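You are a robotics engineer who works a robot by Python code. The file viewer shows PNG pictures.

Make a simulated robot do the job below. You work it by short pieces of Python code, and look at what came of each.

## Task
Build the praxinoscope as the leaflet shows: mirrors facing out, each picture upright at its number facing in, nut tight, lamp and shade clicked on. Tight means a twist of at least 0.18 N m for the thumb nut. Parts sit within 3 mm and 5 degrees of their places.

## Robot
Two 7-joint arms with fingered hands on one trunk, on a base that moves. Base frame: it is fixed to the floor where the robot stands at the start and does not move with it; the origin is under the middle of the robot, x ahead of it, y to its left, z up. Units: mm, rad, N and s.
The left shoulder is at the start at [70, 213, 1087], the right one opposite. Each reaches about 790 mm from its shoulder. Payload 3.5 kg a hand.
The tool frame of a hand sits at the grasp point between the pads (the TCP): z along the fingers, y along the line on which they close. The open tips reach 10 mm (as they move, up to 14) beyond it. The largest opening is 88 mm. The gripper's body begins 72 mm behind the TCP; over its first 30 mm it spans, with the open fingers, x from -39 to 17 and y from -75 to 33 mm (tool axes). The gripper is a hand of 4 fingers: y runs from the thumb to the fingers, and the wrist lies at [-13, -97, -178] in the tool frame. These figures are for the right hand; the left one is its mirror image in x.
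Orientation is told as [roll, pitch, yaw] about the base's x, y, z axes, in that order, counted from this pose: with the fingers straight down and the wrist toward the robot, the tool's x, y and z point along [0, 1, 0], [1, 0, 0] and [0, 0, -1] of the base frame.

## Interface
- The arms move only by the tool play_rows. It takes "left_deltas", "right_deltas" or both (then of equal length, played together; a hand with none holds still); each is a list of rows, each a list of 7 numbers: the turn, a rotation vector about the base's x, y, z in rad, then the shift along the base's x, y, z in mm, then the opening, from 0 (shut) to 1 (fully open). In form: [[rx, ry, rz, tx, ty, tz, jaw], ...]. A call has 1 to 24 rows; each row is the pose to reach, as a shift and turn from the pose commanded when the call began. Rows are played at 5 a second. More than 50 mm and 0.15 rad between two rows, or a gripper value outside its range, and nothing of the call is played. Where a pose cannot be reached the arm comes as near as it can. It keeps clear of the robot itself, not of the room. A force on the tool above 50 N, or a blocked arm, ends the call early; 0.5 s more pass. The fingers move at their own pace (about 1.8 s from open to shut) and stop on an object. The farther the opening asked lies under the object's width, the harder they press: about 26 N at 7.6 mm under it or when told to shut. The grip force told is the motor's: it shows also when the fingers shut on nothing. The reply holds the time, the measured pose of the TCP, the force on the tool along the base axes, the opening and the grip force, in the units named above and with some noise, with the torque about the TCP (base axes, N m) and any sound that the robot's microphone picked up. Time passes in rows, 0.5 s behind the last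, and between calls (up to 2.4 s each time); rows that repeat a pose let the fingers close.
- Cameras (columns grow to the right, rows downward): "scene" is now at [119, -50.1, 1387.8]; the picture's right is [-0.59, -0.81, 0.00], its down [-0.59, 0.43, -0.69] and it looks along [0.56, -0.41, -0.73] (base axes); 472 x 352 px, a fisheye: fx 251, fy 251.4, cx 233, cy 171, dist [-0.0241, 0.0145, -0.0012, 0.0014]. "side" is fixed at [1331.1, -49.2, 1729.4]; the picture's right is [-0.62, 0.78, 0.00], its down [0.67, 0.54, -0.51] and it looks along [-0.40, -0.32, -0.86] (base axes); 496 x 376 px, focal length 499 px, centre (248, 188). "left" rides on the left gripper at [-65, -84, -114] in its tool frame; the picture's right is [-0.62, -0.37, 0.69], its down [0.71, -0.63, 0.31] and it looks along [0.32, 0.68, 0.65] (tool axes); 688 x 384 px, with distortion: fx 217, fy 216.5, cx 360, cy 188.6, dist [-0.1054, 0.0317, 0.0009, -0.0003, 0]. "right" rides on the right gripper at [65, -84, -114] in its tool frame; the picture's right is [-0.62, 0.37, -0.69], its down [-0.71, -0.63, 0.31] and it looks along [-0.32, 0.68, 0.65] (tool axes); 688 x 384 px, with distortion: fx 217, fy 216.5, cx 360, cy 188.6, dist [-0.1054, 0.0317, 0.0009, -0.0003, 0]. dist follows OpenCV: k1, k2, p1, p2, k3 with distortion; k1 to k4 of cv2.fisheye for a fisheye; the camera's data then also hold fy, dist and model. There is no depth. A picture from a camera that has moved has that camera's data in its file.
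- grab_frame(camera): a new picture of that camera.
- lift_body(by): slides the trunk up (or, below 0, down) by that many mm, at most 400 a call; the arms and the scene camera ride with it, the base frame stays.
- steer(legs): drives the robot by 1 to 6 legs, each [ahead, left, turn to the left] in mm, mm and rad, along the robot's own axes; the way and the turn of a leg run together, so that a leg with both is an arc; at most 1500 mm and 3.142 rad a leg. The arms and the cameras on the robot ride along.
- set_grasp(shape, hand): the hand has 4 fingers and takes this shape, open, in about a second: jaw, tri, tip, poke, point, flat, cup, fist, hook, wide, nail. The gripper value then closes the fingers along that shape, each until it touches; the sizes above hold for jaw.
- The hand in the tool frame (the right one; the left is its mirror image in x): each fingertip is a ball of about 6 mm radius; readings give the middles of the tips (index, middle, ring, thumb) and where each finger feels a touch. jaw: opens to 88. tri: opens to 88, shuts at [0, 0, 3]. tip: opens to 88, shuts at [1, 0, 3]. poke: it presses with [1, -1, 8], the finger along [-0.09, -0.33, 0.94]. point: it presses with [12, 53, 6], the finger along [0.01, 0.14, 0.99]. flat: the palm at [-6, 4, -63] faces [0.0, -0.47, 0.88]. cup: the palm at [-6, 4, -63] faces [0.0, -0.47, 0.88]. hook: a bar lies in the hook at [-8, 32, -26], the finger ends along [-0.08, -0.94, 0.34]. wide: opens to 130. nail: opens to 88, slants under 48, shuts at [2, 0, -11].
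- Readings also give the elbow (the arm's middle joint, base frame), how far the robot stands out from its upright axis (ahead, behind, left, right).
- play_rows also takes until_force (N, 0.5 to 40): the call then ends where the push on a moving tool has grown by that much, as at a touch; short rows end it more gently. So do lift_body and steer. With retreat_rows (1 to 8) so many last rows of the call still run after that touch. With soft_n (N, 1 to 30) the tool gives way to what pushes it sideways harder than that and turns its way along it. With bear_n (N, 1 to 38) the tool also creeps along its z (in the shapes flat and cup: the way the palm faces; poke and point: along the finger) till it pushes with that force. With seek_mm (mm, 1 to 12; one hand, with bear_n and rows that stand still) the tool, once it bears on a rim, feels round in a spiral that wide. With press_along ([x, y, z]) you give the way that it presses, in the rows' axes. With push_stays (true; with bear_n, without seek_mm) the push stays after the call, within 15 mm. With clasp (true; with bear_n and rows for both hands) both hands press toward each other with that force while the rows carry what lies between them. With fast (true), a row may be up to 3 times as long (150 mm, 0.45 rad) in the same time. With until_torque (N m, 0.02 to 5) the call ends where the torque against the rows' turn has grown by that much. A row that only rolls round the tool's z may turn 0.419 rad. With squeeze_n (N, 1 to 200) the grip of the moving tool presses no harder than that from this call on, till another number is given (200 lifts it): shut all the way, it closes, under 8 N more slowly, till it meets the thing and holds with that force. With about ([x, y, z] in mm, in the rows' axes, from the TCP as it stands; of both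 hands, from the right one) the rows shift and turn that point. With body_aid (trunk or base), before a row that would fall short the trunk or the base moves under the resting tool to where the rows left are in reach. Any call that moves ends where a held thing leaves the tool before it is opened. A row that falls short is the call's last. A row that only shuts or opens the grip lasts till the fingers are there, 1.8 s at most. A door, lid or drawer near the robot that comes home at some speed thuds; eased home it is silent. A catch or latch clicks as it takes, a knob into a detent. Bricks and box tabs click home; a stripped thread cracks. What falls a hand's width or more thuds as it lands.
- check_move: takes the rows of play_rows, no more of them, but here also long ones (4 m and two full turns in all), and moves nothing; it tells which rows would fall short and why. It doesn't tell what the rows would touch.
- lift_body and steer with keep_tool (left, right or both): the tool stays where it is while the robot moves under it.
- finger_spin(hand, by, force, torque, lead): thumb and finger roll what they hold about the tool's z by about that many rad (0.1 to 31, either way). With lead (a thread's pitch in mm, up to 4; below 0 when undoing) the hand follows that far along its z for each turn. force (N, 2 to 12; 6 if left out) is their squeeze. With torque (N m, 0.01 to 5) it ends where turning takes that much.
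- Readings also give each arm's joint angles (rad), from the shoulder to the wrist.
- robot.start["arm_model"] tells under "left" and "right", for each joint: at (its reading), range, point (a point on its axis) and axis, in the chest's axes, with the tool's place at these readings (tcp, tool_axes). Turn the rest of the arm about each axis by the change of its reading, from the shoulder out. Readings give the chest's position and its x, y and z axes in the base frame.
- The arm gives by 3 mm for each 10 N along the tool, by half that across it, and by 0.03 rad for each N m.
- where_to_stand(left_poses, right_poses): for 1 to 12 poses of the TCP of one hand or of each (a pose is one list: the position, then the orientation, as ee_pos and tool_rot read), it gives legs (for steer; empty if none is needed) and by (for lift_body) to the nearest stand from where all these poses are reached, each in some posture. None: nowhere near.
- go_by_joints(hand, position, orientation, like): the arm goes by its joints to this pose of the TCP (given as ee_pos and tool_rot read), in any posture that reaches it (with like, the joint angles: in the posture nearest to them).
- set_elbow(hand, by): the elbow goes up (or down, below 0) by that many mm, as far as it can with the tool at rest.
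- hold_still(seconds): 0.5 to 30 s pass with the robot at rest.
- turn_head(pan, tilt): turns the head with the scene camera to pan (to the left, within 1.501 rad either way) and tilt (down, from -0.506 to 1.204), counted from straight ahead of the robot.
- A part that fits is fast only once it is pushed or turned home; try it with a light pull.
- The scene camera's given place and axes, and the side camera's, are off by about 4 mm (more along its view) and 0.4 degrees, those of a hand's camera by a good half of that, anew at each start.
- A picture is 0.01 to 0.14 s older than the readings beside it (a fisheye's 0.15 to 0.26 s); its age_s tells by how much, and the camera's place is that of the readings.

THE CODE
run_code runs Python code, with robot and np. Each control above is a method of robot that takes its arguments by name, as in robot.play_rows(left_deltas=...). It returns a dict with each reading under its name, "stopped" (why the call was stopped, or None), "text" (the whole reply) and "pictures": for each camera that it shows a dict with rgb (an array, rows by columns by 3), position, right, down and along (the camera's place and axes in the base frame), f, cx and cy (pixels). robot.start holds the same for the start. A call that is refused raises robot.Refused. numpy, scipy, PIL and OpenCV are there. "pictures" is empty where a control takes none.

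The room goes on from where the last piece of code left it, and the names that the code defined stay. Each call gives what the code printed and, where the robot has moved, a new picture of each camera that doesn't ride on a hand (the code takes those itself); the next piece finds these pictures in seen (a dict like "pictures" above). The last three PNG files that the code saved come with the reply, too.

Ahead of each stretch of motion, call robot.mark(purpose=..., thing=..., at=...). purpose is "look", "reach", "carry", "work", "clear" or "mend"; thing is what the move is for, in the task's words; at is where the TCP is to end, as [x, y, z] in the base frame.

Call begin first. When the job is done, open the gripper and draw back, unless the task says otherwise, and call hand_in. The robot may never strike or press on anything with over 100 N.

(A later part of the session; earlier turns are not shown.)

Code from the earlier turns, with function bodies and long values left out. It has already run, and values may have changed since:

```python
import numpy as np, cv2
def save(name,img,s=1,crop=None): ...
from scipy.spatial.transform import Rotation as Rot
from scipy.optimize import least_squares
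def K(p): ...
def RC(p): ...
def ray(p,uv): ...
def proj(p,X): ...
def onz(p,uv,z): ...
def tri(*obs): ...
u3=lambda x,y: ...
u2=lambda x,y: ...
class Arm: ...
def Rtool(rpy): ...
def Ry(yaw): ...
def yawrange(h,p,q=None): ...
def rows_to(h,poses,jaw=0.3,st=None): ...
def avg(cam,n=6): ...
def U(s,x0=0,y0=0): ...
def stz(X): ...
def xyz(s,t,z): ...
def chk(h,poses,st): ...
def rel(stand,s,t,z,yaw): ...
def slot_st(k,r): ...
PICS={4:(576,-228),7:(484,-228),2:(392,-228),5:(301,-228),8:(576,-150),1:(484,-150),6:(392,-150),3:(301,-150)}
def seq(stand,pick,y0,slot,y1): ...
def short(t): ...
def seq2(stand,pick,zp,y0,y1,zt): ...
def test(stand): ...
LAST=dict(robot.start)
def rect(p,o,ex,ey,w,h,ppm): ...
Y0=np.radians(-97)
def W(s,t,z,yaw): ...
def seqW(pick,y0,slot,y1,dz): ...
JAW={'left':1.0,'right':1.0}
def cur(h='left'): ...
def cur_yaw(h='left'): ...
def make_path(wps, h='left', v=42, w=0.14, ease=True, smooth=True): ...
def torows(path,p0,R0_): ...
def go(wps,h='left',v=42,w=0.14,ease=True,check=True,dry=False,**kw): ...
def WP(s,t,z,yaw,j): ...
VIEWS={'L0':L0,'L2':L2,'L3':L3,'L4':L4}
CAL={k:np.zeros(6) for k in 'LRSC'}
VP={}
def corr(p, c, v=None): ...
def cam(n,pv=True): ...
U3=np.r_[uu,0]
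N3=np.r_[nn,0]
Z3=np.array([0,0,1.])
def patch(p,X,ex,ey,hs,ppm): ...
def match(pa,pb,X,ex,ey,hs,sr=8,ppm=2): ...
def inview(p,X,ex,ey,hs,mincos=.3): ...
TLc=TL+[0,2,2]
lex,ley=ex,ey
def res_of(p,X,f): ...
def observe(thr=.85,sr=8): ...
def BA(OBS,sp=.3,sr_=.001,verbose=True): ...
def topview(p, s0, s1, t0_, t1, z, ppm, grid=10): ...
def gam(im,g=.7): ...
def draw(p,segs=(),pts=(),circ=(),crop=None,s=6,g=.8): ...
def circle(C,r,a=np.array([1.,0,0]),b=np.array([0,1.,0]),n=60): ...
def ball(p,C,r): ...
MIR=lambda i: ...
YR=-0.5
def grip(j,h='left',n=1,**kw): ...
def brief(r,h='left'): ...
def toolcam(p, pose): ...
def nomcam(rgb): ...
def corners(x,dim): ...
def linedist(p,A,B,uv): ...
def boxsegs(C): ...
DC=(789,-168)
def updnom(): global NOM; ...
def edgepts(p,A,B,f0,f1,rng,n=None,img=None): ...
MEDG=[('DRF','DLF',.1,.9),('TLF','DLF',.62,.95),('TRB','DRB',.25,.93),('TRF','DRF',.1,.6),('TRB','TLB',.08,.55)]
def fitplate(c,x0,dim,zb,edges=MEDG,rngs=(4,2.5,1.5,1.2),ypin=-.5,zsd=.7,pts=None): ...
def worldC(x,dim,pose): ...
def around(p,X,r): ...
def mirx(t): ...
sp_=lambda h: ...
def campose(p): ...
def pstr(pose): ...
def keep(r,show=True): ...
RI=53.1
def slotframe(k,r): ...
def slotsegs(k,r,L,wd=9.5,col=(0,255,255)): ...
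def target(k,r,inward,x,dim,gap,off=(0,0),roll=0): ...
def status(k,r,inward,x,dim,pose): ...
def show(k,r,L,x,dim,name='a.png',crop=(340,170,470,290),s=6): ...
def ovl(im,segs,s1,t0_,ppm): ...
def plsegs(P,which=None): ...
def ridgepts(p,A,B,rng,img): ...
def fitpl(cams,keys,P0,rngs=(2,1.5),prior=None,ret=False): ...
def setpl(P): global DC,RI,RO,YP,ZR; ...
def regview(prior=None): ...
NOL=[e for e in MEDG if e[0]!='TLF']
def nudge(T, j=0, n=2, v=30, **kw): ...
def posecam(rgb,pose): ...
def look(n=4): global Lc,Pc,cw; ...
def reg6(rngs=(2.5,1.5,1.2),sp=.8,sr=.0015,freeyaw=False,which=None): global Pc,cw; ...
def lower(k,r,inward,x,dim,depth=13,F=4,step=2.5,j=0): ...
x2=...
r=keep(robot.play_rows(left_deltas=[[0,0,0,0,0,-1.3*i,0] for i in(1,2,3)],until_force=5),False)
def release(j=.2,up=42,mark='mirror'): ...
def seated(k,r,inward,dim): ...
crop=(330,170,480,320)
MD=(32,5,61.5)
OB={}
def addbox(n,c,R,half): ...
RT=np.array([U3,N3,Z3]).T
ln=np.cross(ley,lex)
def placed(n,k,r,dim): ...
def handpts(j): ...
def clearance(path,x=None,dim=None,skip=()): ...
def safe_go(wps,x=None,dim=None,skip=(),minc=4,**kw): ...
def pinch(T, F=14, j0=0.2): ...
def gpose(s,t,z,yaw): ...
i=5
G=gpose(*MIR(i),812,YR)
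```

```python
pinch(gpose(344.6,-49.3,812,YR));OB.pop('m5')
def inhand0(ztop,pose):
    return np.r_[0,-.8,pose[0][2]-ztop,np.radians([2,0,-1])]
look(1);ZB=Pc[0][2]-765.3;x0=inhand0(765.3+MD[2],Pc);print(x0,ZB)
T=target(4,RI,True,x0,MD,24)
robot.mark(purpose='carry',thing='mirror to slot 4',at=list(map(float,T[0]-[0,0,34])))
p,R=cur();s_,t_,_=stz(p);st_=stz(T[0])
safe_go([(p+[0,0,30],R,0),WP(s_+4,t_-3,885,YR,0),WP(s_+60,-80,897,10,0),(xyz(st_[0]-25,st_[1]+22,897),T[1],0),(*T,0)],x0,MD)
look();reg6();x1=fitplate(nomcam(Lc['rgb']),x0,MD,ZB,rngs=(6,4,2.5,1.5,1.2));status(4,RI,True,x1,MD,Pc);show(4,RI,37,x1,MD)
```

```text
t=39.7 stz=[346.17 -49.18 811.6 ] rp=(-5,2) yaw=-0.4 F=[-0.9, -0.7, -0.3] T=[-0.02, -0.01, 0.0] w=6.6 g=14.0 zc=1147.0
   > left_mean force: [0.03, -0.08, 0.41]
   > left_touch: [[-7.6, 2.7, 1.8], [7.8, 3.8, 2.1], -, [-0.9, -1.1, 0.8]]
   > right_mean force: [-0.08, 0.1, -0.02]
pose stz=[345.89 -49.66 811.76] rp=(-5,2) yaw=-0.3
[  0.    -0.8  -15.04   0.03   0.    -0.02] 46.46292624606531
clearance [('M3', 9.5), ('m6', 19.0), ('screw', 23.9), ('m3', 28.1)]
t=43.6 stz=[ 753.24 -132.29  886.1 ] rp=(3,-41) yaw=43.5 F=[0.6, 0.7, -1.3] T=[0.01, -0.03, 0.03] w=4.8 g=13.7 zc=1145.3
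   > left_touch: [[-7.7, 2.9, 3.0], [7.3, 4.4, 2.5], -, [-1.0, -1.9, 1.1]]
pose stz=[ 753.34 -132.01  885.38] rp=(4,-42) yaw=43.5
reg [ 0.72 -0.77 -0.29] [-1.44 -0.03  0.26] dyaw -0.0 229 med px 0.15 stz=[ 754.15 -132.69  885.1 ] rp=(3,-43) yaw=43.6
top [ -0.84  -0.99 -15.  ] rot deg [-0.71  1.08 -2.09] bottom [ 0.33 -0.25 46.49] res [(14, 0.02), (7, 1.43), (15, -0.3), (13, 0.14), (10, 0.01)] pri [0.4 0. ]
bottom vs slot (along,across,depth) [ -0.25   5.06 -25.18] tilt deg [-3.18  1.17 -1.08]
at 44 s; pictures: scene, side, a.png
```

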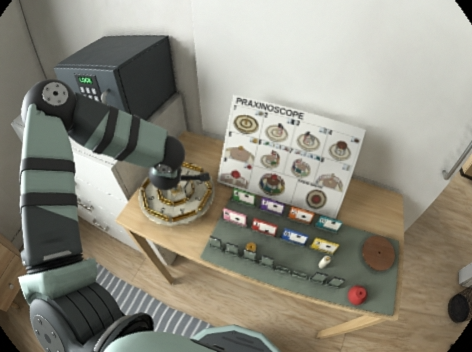

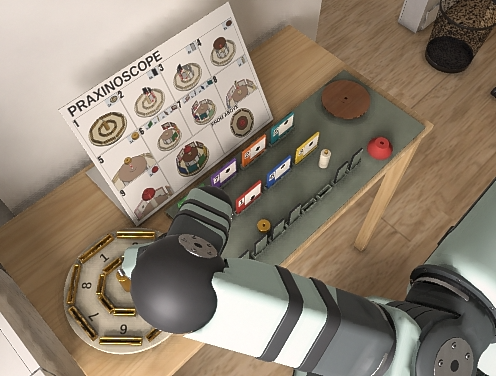

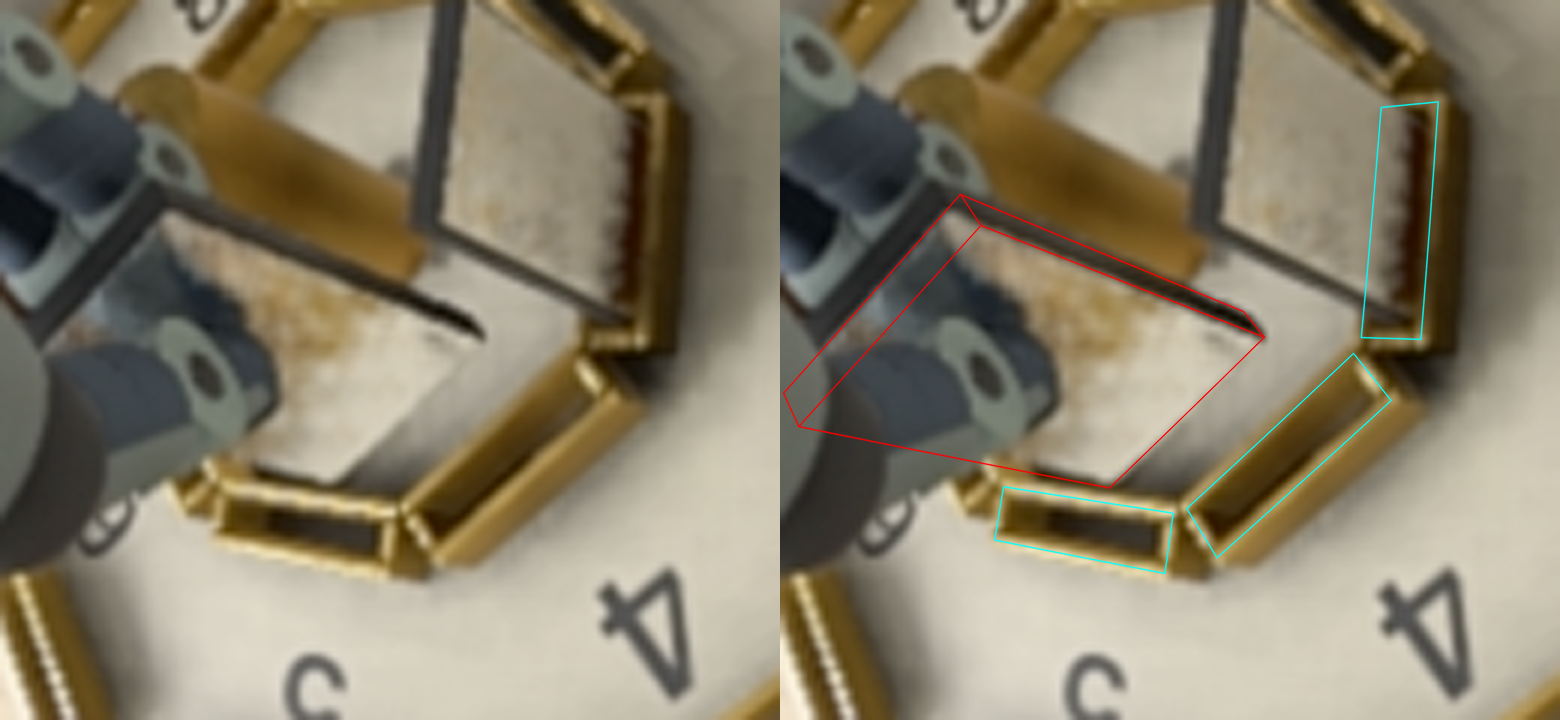

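```python
u6=U(6,340,170)
def refit(x,dim,pts,edges=MEDG,rngs=(1.5,1.2),**kw): return fitplate(nomcam(Lc['rgb']),x,dim,ZB,edges=edges,rngs=rngs,pts={k:u6(*v) for k,v in pts.items()},**kw)
x1=refit(x0,MD,{'TRB':(150,179),'TRF':(165,211),'DRF':(487,338),'DLF':(332,485)},ypin=.5)
status(4,RI,True,x1,MD,Pc);show(4,RI,37,x1,MD)
```

```text
top [  0.83   3.16 -15.98] rot deg [ 3.86 -1.47  0.99] bottom [-0.72 -0.99 45.36] res [(14, 0.0), (8, -0.1), (18, -0.13), (15, 0.08), (10, 0.13)] pri [-2.  -1.6]
bottom vs slot (along,across,depth) [ -1.29   4.25 -26.27] tilt deg [ 1.42 -1.27  2.05]
at 44 s; pictures: a.png
```

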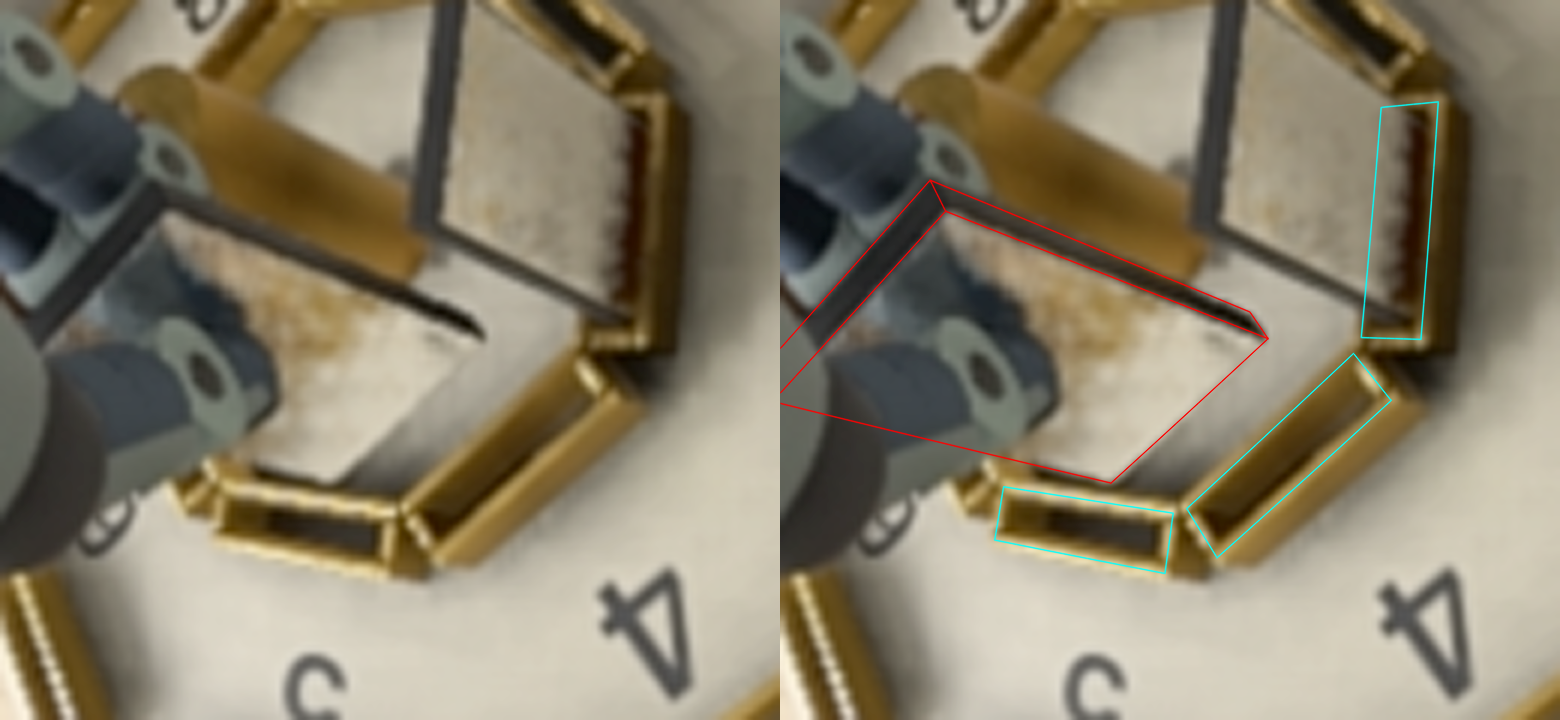

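```python
def hover(k,r,inward,x,dim,gap=2.5):
    nudge(target(k,r,inward,x,dim,gap),v=12);look();reg6()
hover(4,RI,True,x1,MD)
x2=fitplate(nomcam(Lc['rgb']),x1,MD,ZB,edges=NOL,rngs=(1.2,),ypin=.9);status(4,RI,True,x1,MD,Pc);status(4,RI,True,x2,MD,Pc);show(4,RI,37,x1,MD)
```

```text
t=45.2 stz=[ 749.61 -127.39  862.  ] rp=(29,-63) yaw=45.7 F=[-0.4, 0.1, -1.2] T=[0.03, -0.02, 0.03] w=4.7 g=14.2 zc=1145.3
   > left_touch: [[-6.8, 3.5, 3.3], [6.8, 3.8, 2.4], -, [-0.1, -1.4, 2.9]]
pose stz=[ 749.14 -127.82  861.87] rp=(29,-64) yaw=45.7
reg [ 1.42 -0.75 -0.35] [-1.52 -0.5   0.36] dyaw -0.0 197 med px 0.19 stz=[ 750.63 -128.39  861.52] rp=(28,-66) yaw=45.7
top [  0.8    3.39 -15.84] rot deg [ 4.33 -1.46  1.45] bottom [-0.71 -1.27 45.47] res [(14, 0.01), (18, -0.08), (15, 0.09), (10, 0.1)] pri [-1.5 -1.4]
bottom vs slot (along,across,depth) [ 0.43 -0.24 -2.72] tilt deg [ 0.11  0.16 -0.18]
bottom vs slot (along,across,depth) [ 0.44 -0.51 -2.6 ] tilt deg [0.59 0.19 0.27]
at 45 s; pictures: scene, side, a.png
```

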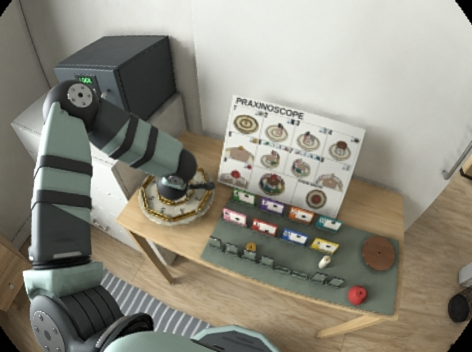

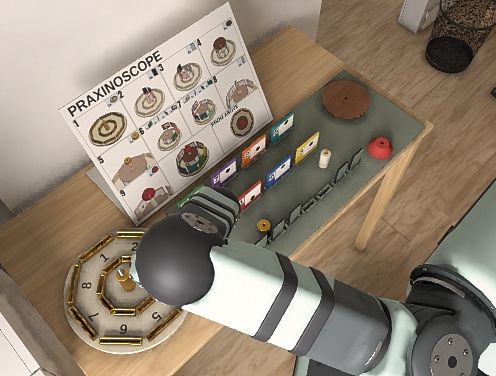

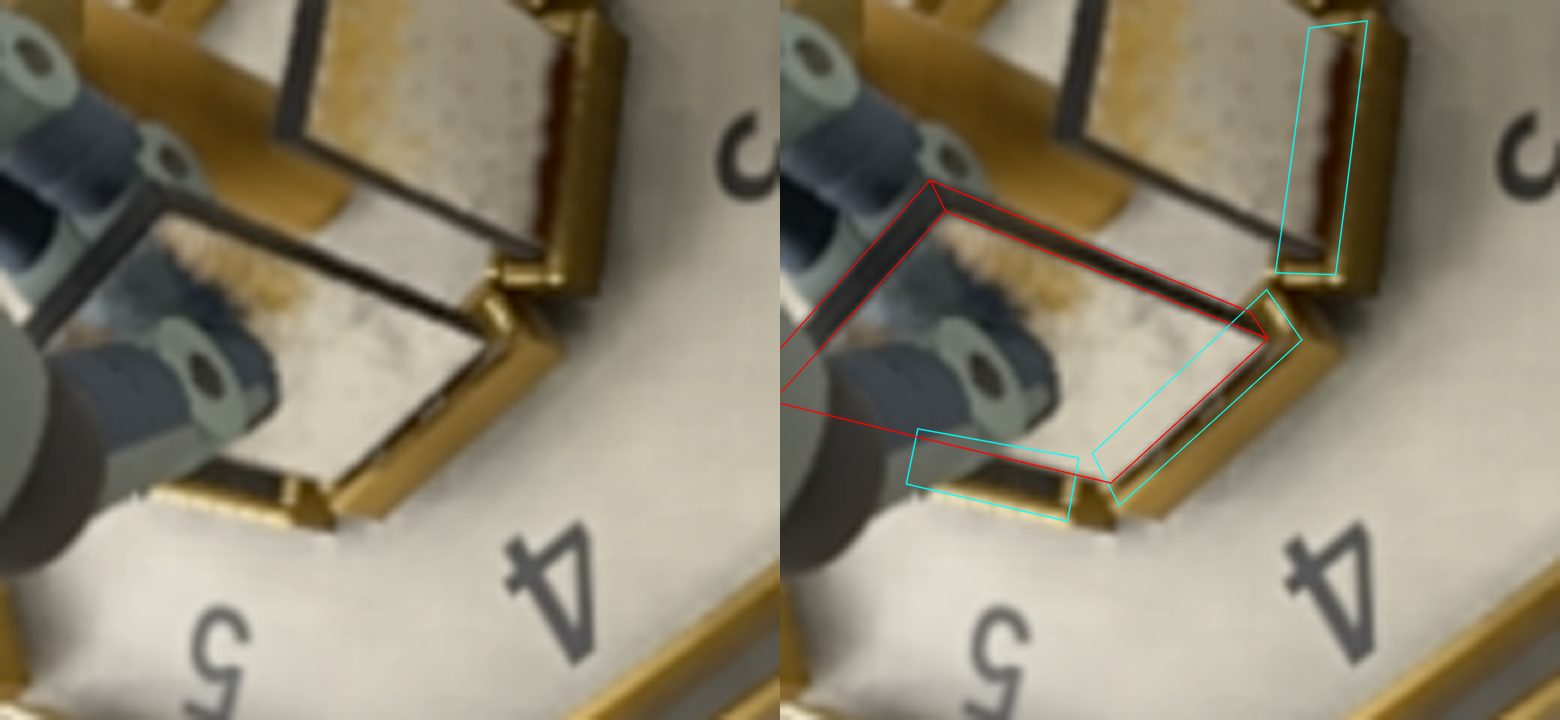

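```python
def insert(k,r,inward,x,dim,name,F=5,rel=True):
    lower(k,r,inward,x,dim,depth=16,F=F);look();reg6();e,a=status(k,r,inward,x,dim,Pc)
    if e[2]>8.5 and rel:
        release(mark=name);placed(('M' if r<80 else 'P')+str(k),k,r,dim);look();reg6()
        crop=(330,150,490,310);save('a.png',np.hstack([draw(cw,crop=crop,s=4),draw(cw,boxsegs(seated(k,r,inward,dim)),crop=crop,s=4)]));return True
    show(k,r,dim[0]+5,x,dim);print('NOT RELEASED');return False
insert(4,RI,True,x1,MD,'mirror in slot 4')
```

```text
STOPPED: stopped in row 8 (left hand): the force on the tool changed by as much as was asked; the commanded pose now lies on the row's line, as far along as the tool got
t=47.5 stz=[ 750.36 -127.71  846.5 ] rp=(29,-65) yaw=45.7 F=[1.1, -0.5, 1.4] T=[-0.02, 0.0, -0.01] w=4.4 g=14.3 zc=1145.3
   > left_touch: [[-7.2, 2.2, 2.5], [7.1, 2.3, 2.2], -, [-1.6, -2.3, 1.3]]
   > stopped in row 8 (left hand): the force on the tool changed by as much as was asked; the commanded pose now lies on the row's line, as far along as the tool got
pose stz=[ 750.82 -127.71  846.92] rp=(29,-66) yaw=45.7
reg [ 0.49 -1.25 -0.46] [-1.78 -0.23 -0.02] dyaw -0.0 183 med px 0.22 stz=[ 751.46 -128.89  846.45] rp=(28,-68) yaw=45.7
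bottom vs slot (along,across,depth) [ 0.66  0.79 12.34] tilt deg [ 0.    0.16 -0.15]
t=49.7 stz=[ 749.1  -127.36  887.5 ] rp=(29,-64) yaw=45.6 F=[-0.3, 0.4, -0.2] T=[0.0, 0.0, -0.04] w=18.0 g=0.0 zc=1145.3
pose stz=[ 750.34 -127.74  887.8 ] rp=(29,-64) yaw=45.7
reg [ 0.68 -0.49 -0.1 ] [-1.35 -0.05  0.12] dyaw -0.0 221 med px 0.17 stz=[ 751.08 -128.14  887.7 ] rp=(28,-65) yaw=45.7
at 50 s; pictures: scene, side, a.png
```

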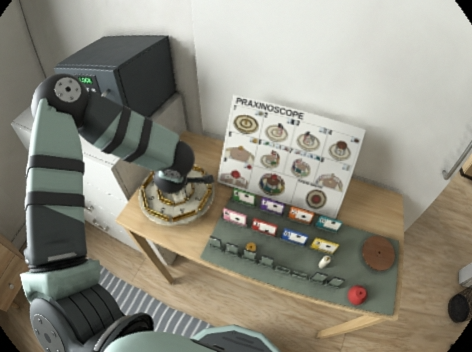

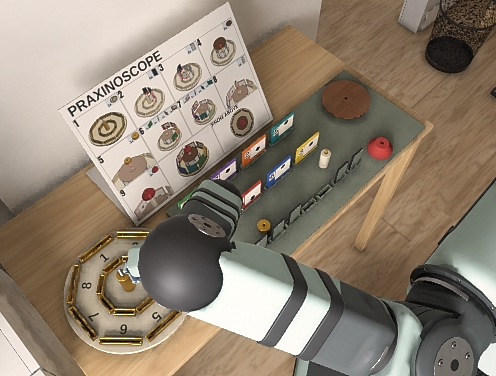

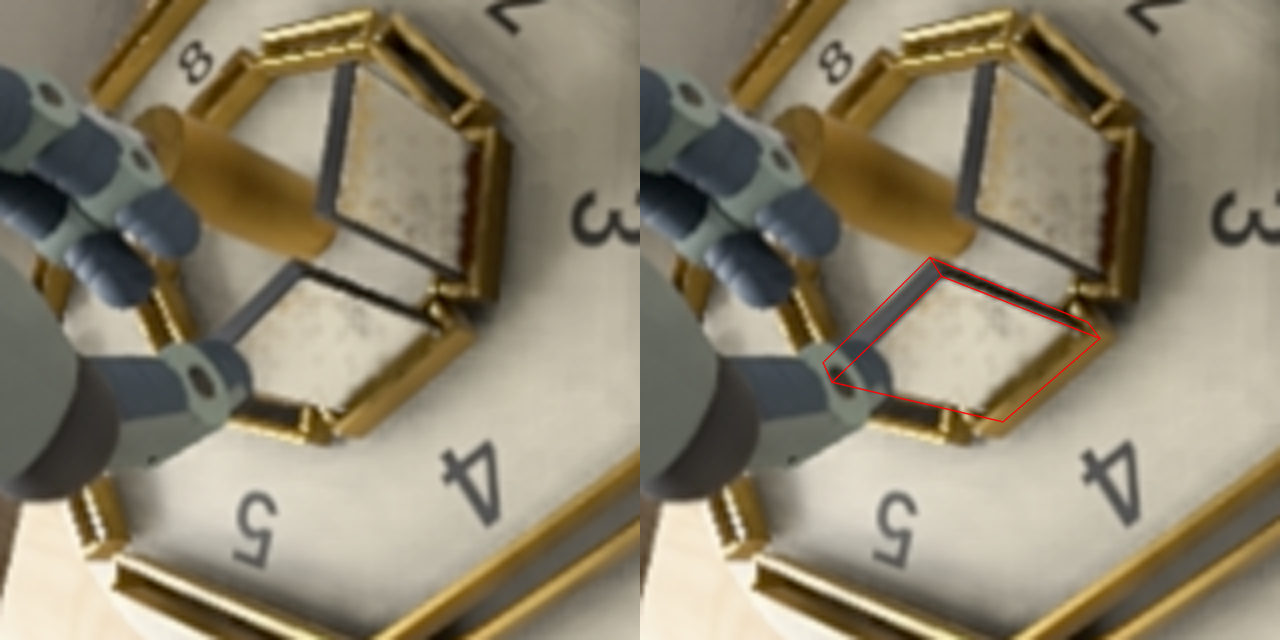

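```python
MD=(32,5,61)
def fetch_mirror(i,wps,yaw=0):
    global ZB,x0
    s_,t_=MIR(i);G=gpose(s_,t_+.5,812,YR+yaw)
    robot.mark(purpose='reach',thing='mirror',at=list(map(float,G[0])))
    safe_go(wps+[(G[0]+[0,0,42],G[1],.2),(*G,.2)],skip=('m%d'%i,))
    look(2);assert np.linalg.norm(Pc[0]-G[0])<5
    pinch(G);OB.pop('m%d'%i);assert LAST['left_grasp_force']>8 and 'left_touch' in LAST
    look(1);ZB=Pc[0][2]-766.3;x0=np.r_[0,.5,ZB-MD[2],np.radians([3,0,0])]
def ypin():
    t=LAST['left_touch'];return ((t[0][1]+t[1][1])/2+t[3][1])/2
fetch_mirror(2,[WP(715,-115,900,38,.2),WP(530,-62,880,5,.2)])
print(LAST['left_touch'])
T=target(2,RI,True,x0,MD,24)
robot.mark(purpose='carry',thing='mirror to slot 2',at=list(map(float,T[0]-[0,0,34])))
p,R=cur();s_,t_,_=stz(p);st_=stz(T[0])
safe_go([(p+[0,0,30],R,0),WP(s_+4,t_-3,885,YR+5,0),WP(s_+70,-110,897,50,0),(xyz(st_[0]-25,st_[1]-22,897),T[1],0),(*T,0)],x0,MD)
look();reg6();x1=fitplate(nomcam(Lc['rgb']),x0,MD,ZB,rngs=(5,3,2,1.2),ypin=ypin());status(2,RI,True,x1,MD,Pc);show(2,RI,37,x1,MD)
```

```text
clearance [('M4', 16.5), ('m1', 18.8), ('nut', 20.6), ('M3', 20.7)]
t=52.2 stz=[494.4  -51.83 811.6 ] rp=(-3,-5) yaw=-0.7 F=[-0.3, -0.3, -0.5] T=[-0.02, -0.02, 0.02] w=18.0 g=0.0 zc=1146.4
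pose stz=[494.2  -51.46 812.48] rp=(-2,-5) yaw=-0.7
t=54.2 stz=[495.42 -51.91 812.1 ] rp=(-2,6) yaw=-0.5 F=[0.3, -0.3, -0.5] T=[0.03, -0.03, -0.01] w=2.3 g=14.2 zc=1146.4
   > left_mean force: [-0.1, -0.04, 0.48]
   > left_touch: [[-7.6, 2.2, 2.8], [6.9, 2.1, 2.6], -, [0.3, -3.1, 1.9]]
   > right_mean force: [0.0, 0.05, -0.21]
pose stz=[494.66 -51.9  812.11] rp=(-3,5) yaw=-0.5
[[-7.6, 2.2, 2.8], [6.9, 2.1, 2.6], None, [0.3, -3.1, 1.9]]
clearance [('M3', 9.5), ('m1', 11.3), ('m3', 18.7), ('p8', 18.8)]
t=59.6 stz=[ 751.44 -204.65  882.1 ] rp=(-7,-60) yaw=134.5 F=[-0.6, 0.2, -1.3] T=[0.02, -0.03, 0.03] w=0.4 g=14.6 zc=1145.8
   > left_touch: [[-6.6, 1.0, 2.5], [8.1, 1.8, 2.6], -, [0.4, -2.5, 3.0]]
pose stz=[ 752.63 -204.29  881.93] rp=(-6,-60) yaw=134.5
reg [0.81 0.07 0.42] [0.16 1.31 0.03] dyaw -0.0 245 med px 0.15 stz=[ 753.42 -204.12  882.35] rp=(-5,-59) yaw=134.5
top [  1.28   1.22 -14.41] rot deg [ 6.93 -1.92  5.21] bottom [-0.41 -6.22 46.11] res [(13, -0.14), (8, 0.13), (17, -0.15), (16, 0.07), (9, -0.04)] pri [0.6 0.4]
bottom vs slot (along,across,depth) [ -1.39  -1.96 -22.5 ] tilt deg [ 3.56 -2.02  5.35]
at 60 s; pictures: scene, side, a.png
```

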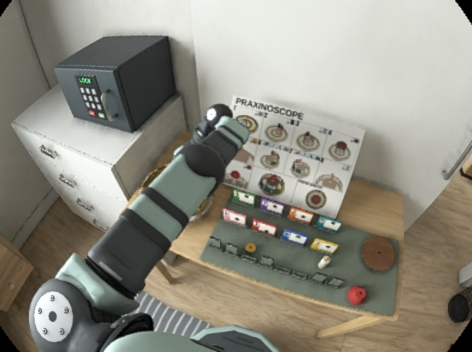

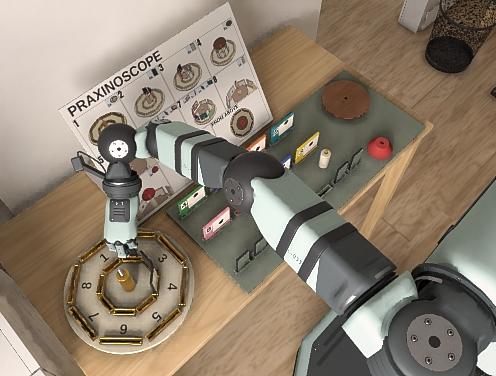

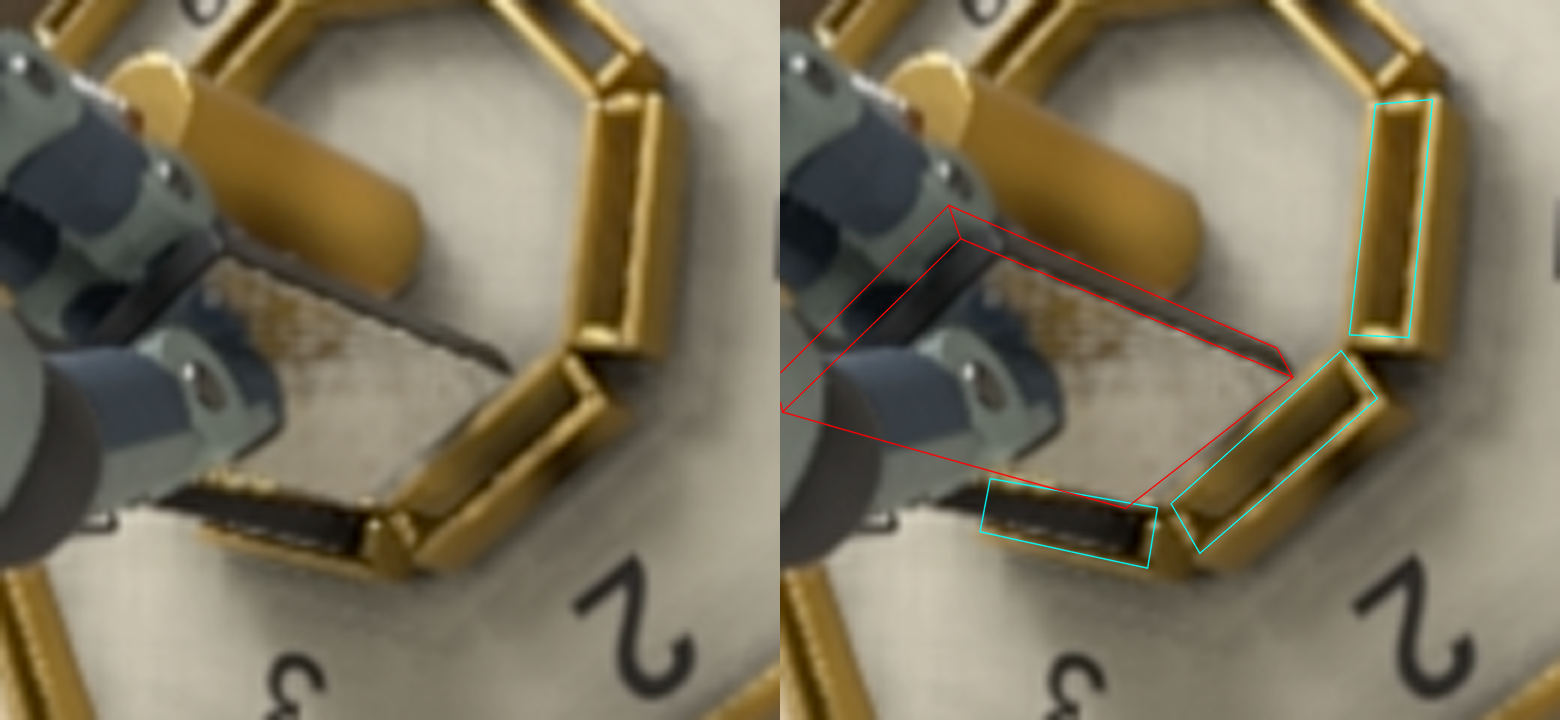

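```python
pts={'TRB':(215,227),'TRF':(228,256),'DRF':(513,378),'DLF':(375,510)}
for zs in(.7,10):
    x1=refit(x0,MD,pts,ypin=ypin(),zsd=zs,edges=MEDG+[('TRF','TLF',.1,.5)])
status(2,RI,True,x1,MD,Pc);show(2,RI,37,x1,MD,crop=(345,195,445,270),s=8)
S2=avg('side');cS=corr(S2,CAL['S'],VP['S0']);Cw=worldC(x1,MD,Pc);cr=around(cS,Cw['DRF'],28)
save('b.png',np.hstack([draw(cS,crop=cr,s=12),draw(cS,boxsegs(Cw),crop=cr,s=12)]))
```

```text
top [ -0.61  -2.08 -13.37] rot deg [3.18 0.45 5.78] bottom [ 0.04 -5.44 47.54] res [(13, -0.17), (7, -0.11), (16, -0.03), (14, 0.08), (6, -0.56), (8, -1.45)] pri [3.4 2.5]
top [ 1.41  0.05 -8.92] rot deg [ 3.26 -0.01  3.29] bottom [ 1.5  -3.41 51.98] res [(12, -0.08), (7, -0.13), (14, -0.16), (14, 0.12), (6, 0.58), (8, -0.16)] pri [0.2 0.6]
bottom vs slot (along,across,depth) [  0.49   1.19 -16.79] tilt deg [-0.12 -0.18  3.37]
at 60 s; pictures: a.png, b.png
```

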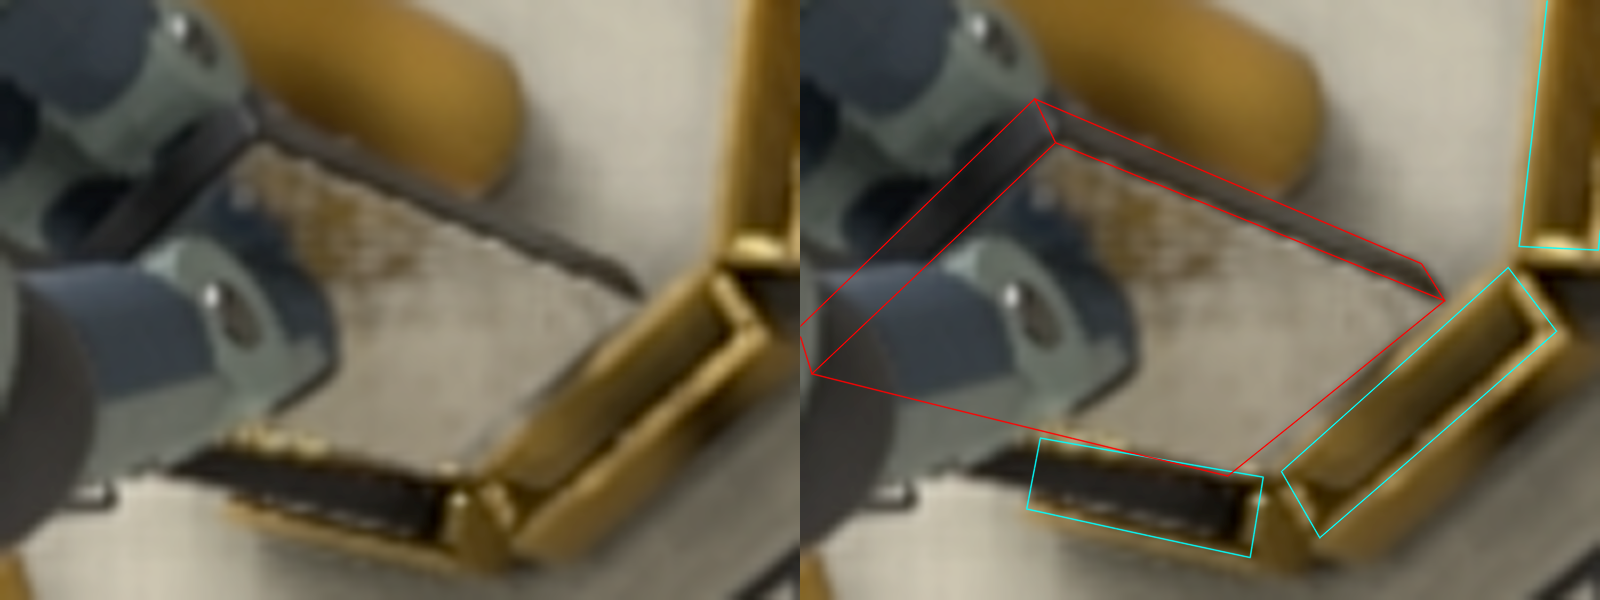

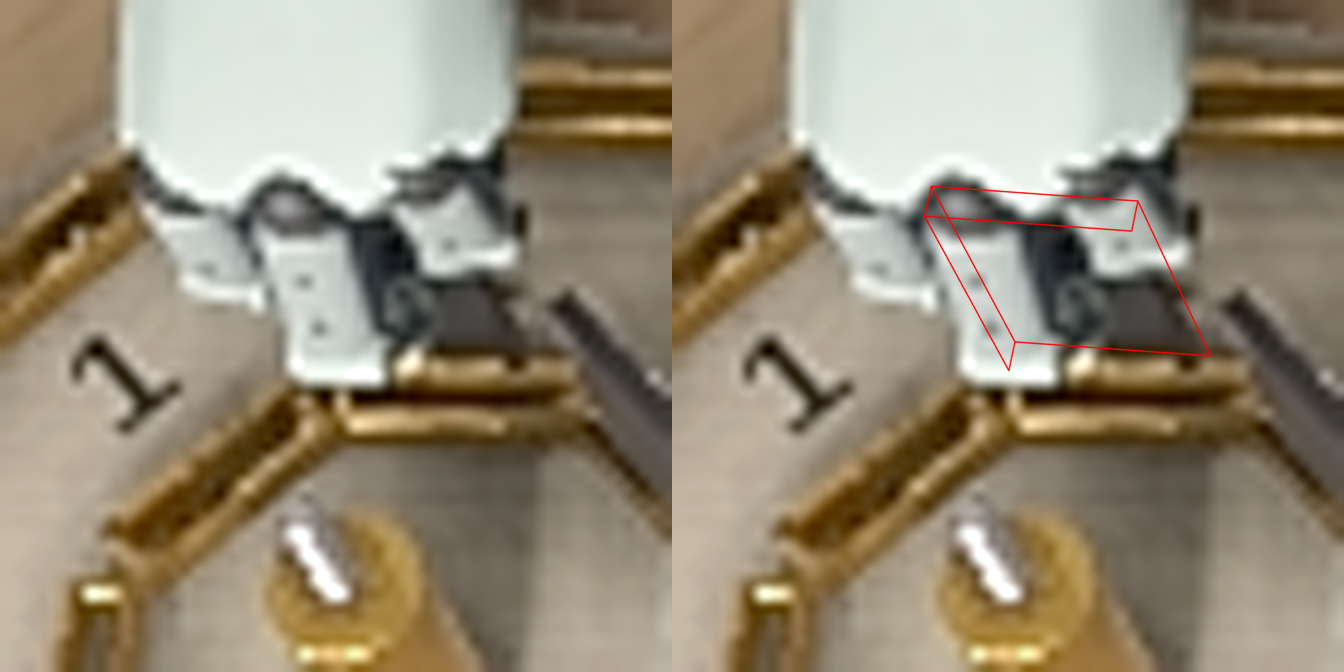

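```python
def fit2(x,dim,hand_pts,hand_lines,other,ypin_,zsd=5,psd=1):
    c=nomcam(Lc['rgb'])
    def f(x):
        C=corners(x,dim);Cw=worldC(x,dim,Pc);R=Rot.from_rotvec(x[3:6]).as_matrix()
        r=[(proj(c,C[k])-v)/.5 for k,v in hand_pts.items()]+[[linedist(c,C[a],C[b],v)/.35] for a,b,v in hand_lines]
        r+=[[linedist(cc,Cw[a],Cw[b],v)/217*cc['f']/.4] for cc,a,b,v in other]
        return np.r_[np.concatenate(r),((np.array([0,ypin_,3])-x[:3])@R[:,1])/psd,((x[:3]+R[:,2]*dim[2])[2]-ZB)/zsd]
    s=least_squares(f,x,x_scale=[1,1,1,.02,.02,.02]);x=s.x;R=Rot.from_rotvec(x[3:6]).as_matrix()
    print('top',x[:3],'rot',np.degrees(x[3:]),'bottom',x[:3]+R[:,2]*dim[2],'res',np.round(s.fun,1));return x
u8=U(8,345,195);uS=U(12,cr[0],cr[1])
hp={'TRF':u8(260,143),'DRF':u8(643,300)}
hl=[('TRB','DRB',u8(400,168)),('TRB','DRB',u8(590,250)),('TRF','DRF',u8(450,221)),('TRF','TLF',u8(140,247)),('TRB','TLB',u8(150,177)),('DRF','DLF',u8(520,405))]
ot=[(cS,'DRB','DLB',uS(460,353)),(cS,'TLB','DLB',uS(515,320))]
xa=fit2(x1,MD,hp,hl,[],ypin());xb=fit2(x1,MD,hp,hl,ot,ypin())
print(LAST['left_touch'],LAST['left_fingertips'])
Cw=worldC(xb,MD,Pc);save('b.png',np.hstack([draw(cS,sum([slotsegs(j,RI,37) for j in(1,2,3)],[])+boxsegs(seated(3,RI,True,MD)),crop=cr,s=12),draw(cS,boxsegs(Cw)+[(Cw['DRB'],Cw['DLB']),(Cw['TLB'],Cw['DLB'])],crop=cr,s=12)]))
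```

```text
top [ 0.92 -0.17 -9.46] rot [3.4  0.31 3.74] bottom [ 1.36 -3.78 51.43] res [-0.8 -0.8  0.6  0.6  0.1 -0.2  0.1  0.5  0.3 -0.8  0.4  1.1]
top [ -0.11  -2.3  -12.03] rot [2.71 0.88 2.12] bottom [ 0.89 -5.16 48.9 ] res [-1.  -1.1  0.2  0.5 -0.  -0.6  0.2  0.9 -0.2 -0.  -1.4 -1.7  2.5  0.6]
[[-6.6, 1.0, 2.5], [8.1, 1.8, 2.6], None, [0.4, -2.5, 3.0]] [[-7.3, 5.0, 3.0], [7.8, 4.6, 2.1], [21.2, -3.1, -55.6], [0.9, -6.7, 1.8]]
at 60 s; pictures: b.png
```

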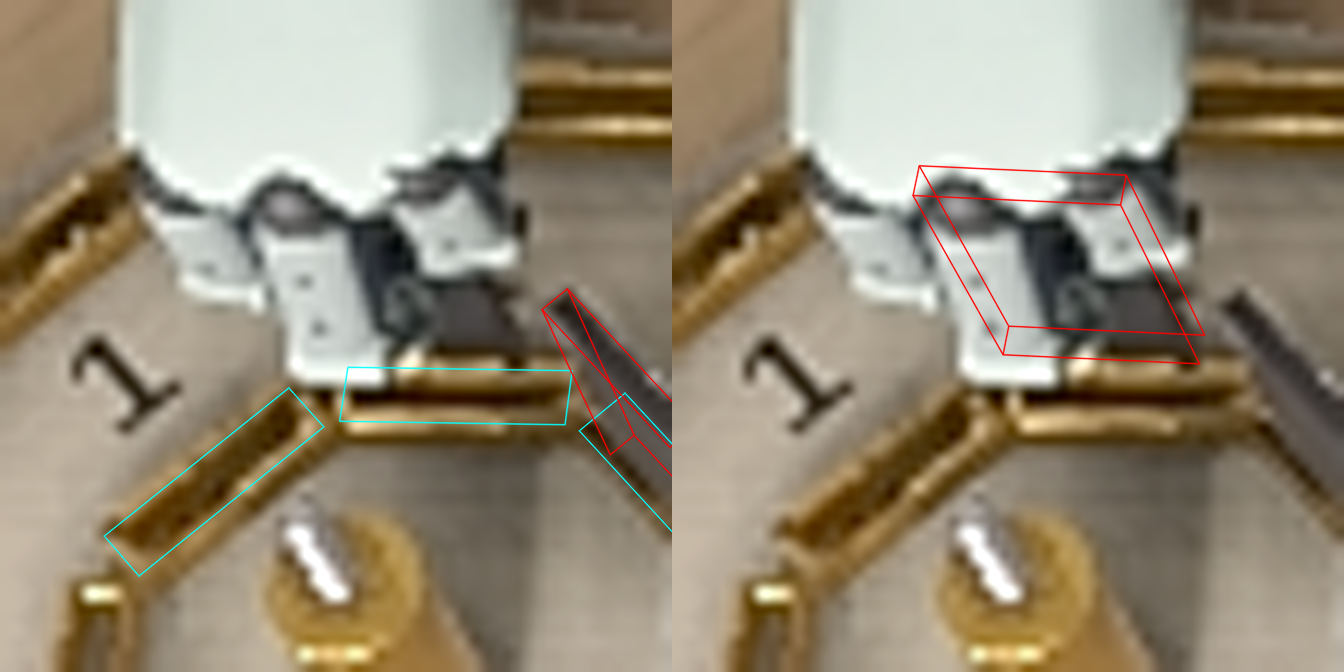

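```python
pose11=(xyz(737.03,-167.94,889.42),Rtool([.046,-.061,Y0+np.radians(87.8)]));c11=posecam(VIEWS['L11']['rgb'],pose11)
u5=U(5,330,170);print(stz(tri((c11,u5(378.5,253.5)),(cS,uS(561,300)))[0]),tri((c11,u5(378.5,253.5)),(cS,uS(561,300)))[1],stz(np.mean([seated(3,RI,True,MD)[k] for k in('TRB','TRF')],0)))
cr2=around(cS,xyz(745,-150,850),28)
sg=[]
for k in(3,4):
    C=seated(k,RI,True,(32,5,59));sg+=[(C['TRF'],C['TLF']),(C['TRB'],C['TLB']),(C['TRF'],C['TRB']),(C['TLF'],C['TLB'])]
save('b.png',np.hstack([draw(cS,crop=cr2,s=12),draw(cS,sg,crop=cr2,s=12)]))
for h_ in(58,59,60):
    xa=fit2(x1,(32,5,h_),hp,hl,[],ypin());xb=fit2(x1,(32,5,h_),hp,hl,ot,ypin())
```

```text
[ 735.81 -182.38  864.22] [array([0. , 0.1]), array([-0., -0.])] [ 736.44 -183.14  864.46]
top [ 1.    0.22 -8.9 ] rot [ 5.18 -0.69  4.4 ] bottom [ 0.5  -5.04 48.86] res [-1.  -0.9  0.5  0.7  0.3 -0.2 -0.   0.4  0.6 -0.8  0.4  0.6]
top [ 0.69 -0.7  -9.92] rot [ 4.89 -0.31  2.76] bottom [ 0.5  -5.66 47.87] res [-1.3 -1.3 -0.1  0.6  0.1 -0.6  0.1  0.8  0.5 -0.2 -0.5 -1.9  1.3  0.4]
top [ 0.97  0.09 -9.09] rot [ 4.57 -0.34  4.16] bottom [ 0.79 -4.61 49.72] res [-0.9 -0.8  0.5  0.7  0.2 -0.2 -0.   0.4  0.5 -0.8  0.4  0.8]
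top [  0.43  -1.23 -10.61] rot [4.14 0.1  2.52] bottom [ 0.63 -5.48 48.24] res [-1.2 -1.3  0.   0.5  0.  -0.6  0.1  0.8  0.3 -0.1 -0.8 -1.8  1.7  0.5]
top [ 0.95 -0.04 -9.27] rot [ 3.97 -0.01  3.94] bottom [ 1.08 -4.19 50.58] res [-0.8 -0.8  0.6  0.6  0.2 -0.2  0.   0.5  0.4 -0.8  0.4  1. ]
top [  0.17  -1.76 -11.31] rot [3.41 0.5  2.31] bottom [ 0.76 -5.32 48.58] res [-1.1 -1.2  0.1  0.5 -0.  -0.6  0.1  0.8  0.  -0.1 -1.2 -1.7  2.1  0.6]
at 60 s; pictures: b.png
```

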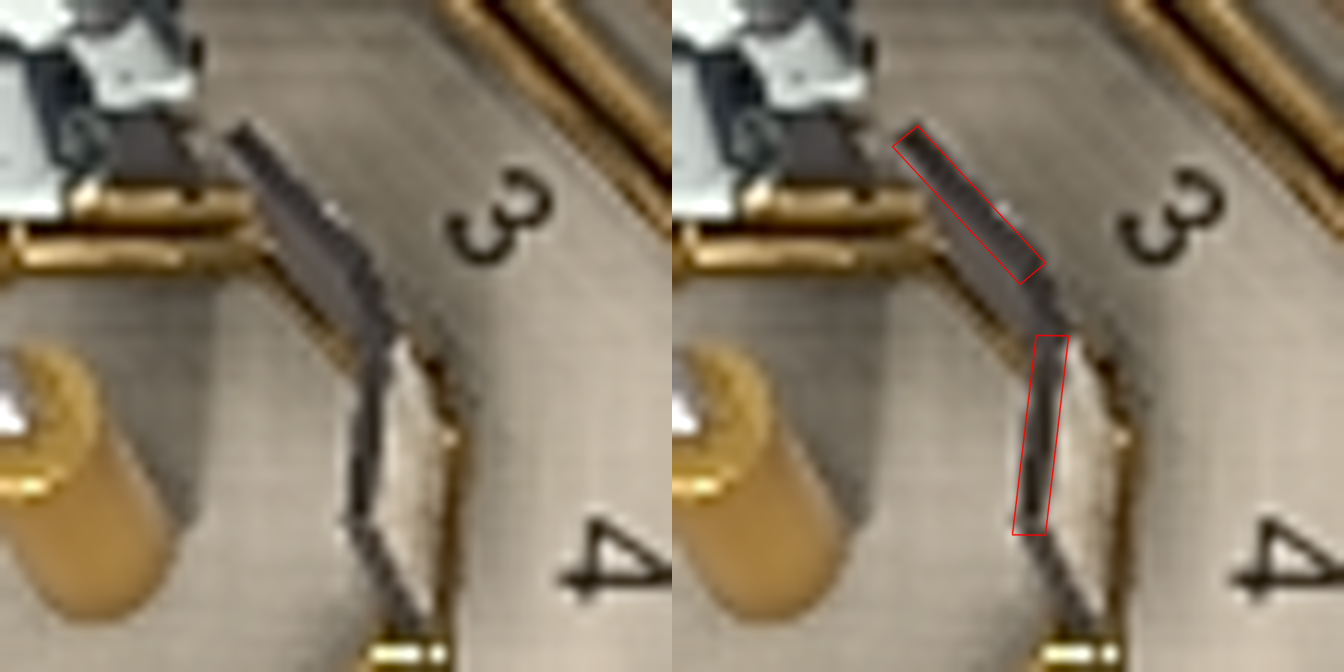

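```python
MD=(32,5,60);x1=(xa+xb)/2;ZB=49.5
hover(2,RI,True,x1,MD,3)
x2=fitplate(nomcam(Lc['rgb']),x1,MD,ZB,edges=NOL,rngs=(1.5,1.2),ypin=ypin());status(2,RI,True,x1,MD,Pc);status(2,RI,True,x2,MD,Pc);show(2,RI,37,x2,MD,crop=(345,195,445,270),s=8)
def sideshow(x,dim,k,r,name='b.png',rad=24,s=12):
    global cS,cr
    cS=corr(avg('side'),CAL['S'],VP['S0']);Cw=worldC(x,dim,Pc);cr=around(cS,(Cw['DRF']+Cw['DLB'])/2,rad)
    save(name,np.hstack([draw(cS,crop=cr,s=s),draw(cS,slotsegs(k,r,dim[0]+5)+boxsegs(Cw)+[(Cw['DRB'],Cw['DLB']),(Cw['TLB'],Cw['DLB'])],crop=cr,s=s)]))
sideshow(x2,MD,2,RI)
```

```text
t=60.4 stz=[ 752.12 -205.27  866.3 ] rp=(-3,-64) yaw=137.8 F=[-0.4, -0.8, 0.4] T=[-0.01, 0.02, 0.02] w=0.4 g=14.1 zc=1145.8
   > left_touch: [[-6.5, 1.2, 3.4], [7.3, 3.2, 2.8], -, [0.8, -2.6, 2.0]]
pose stz=[ 753.01 -204.84  866.76] rp=(-3,-66) yaw=137.8
reg [-0.12  1.28 -0.36] [0.1  1.71 0.13] dyaw 0.0 218 med px 0.15 stz=[ 752.73 -203.59  866.39] rp=(-2,-64) yaw=137.8
top [ 2.25  1.48 -9.66] rot deg [ 7.88 -2.54  6.56] bottom [ 0.08 -6.88 49.72] res [(13, -0.0), (18, -0.07), (14, 0.08), (8, -0.13)] pri [0.4 0.3]
bottom vs slot (along,across,depth) [ 0.83 -0.18 -3.15] tilt deg [ 0.01  0.23 -0.08]
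bottom vs slot (along,across,depth) [-0.13 -2.24 -2.87] tilt deg [ 4.12 -2.55  3.45]
at 60 s; pictures: scene, side, a.png, b.png
```

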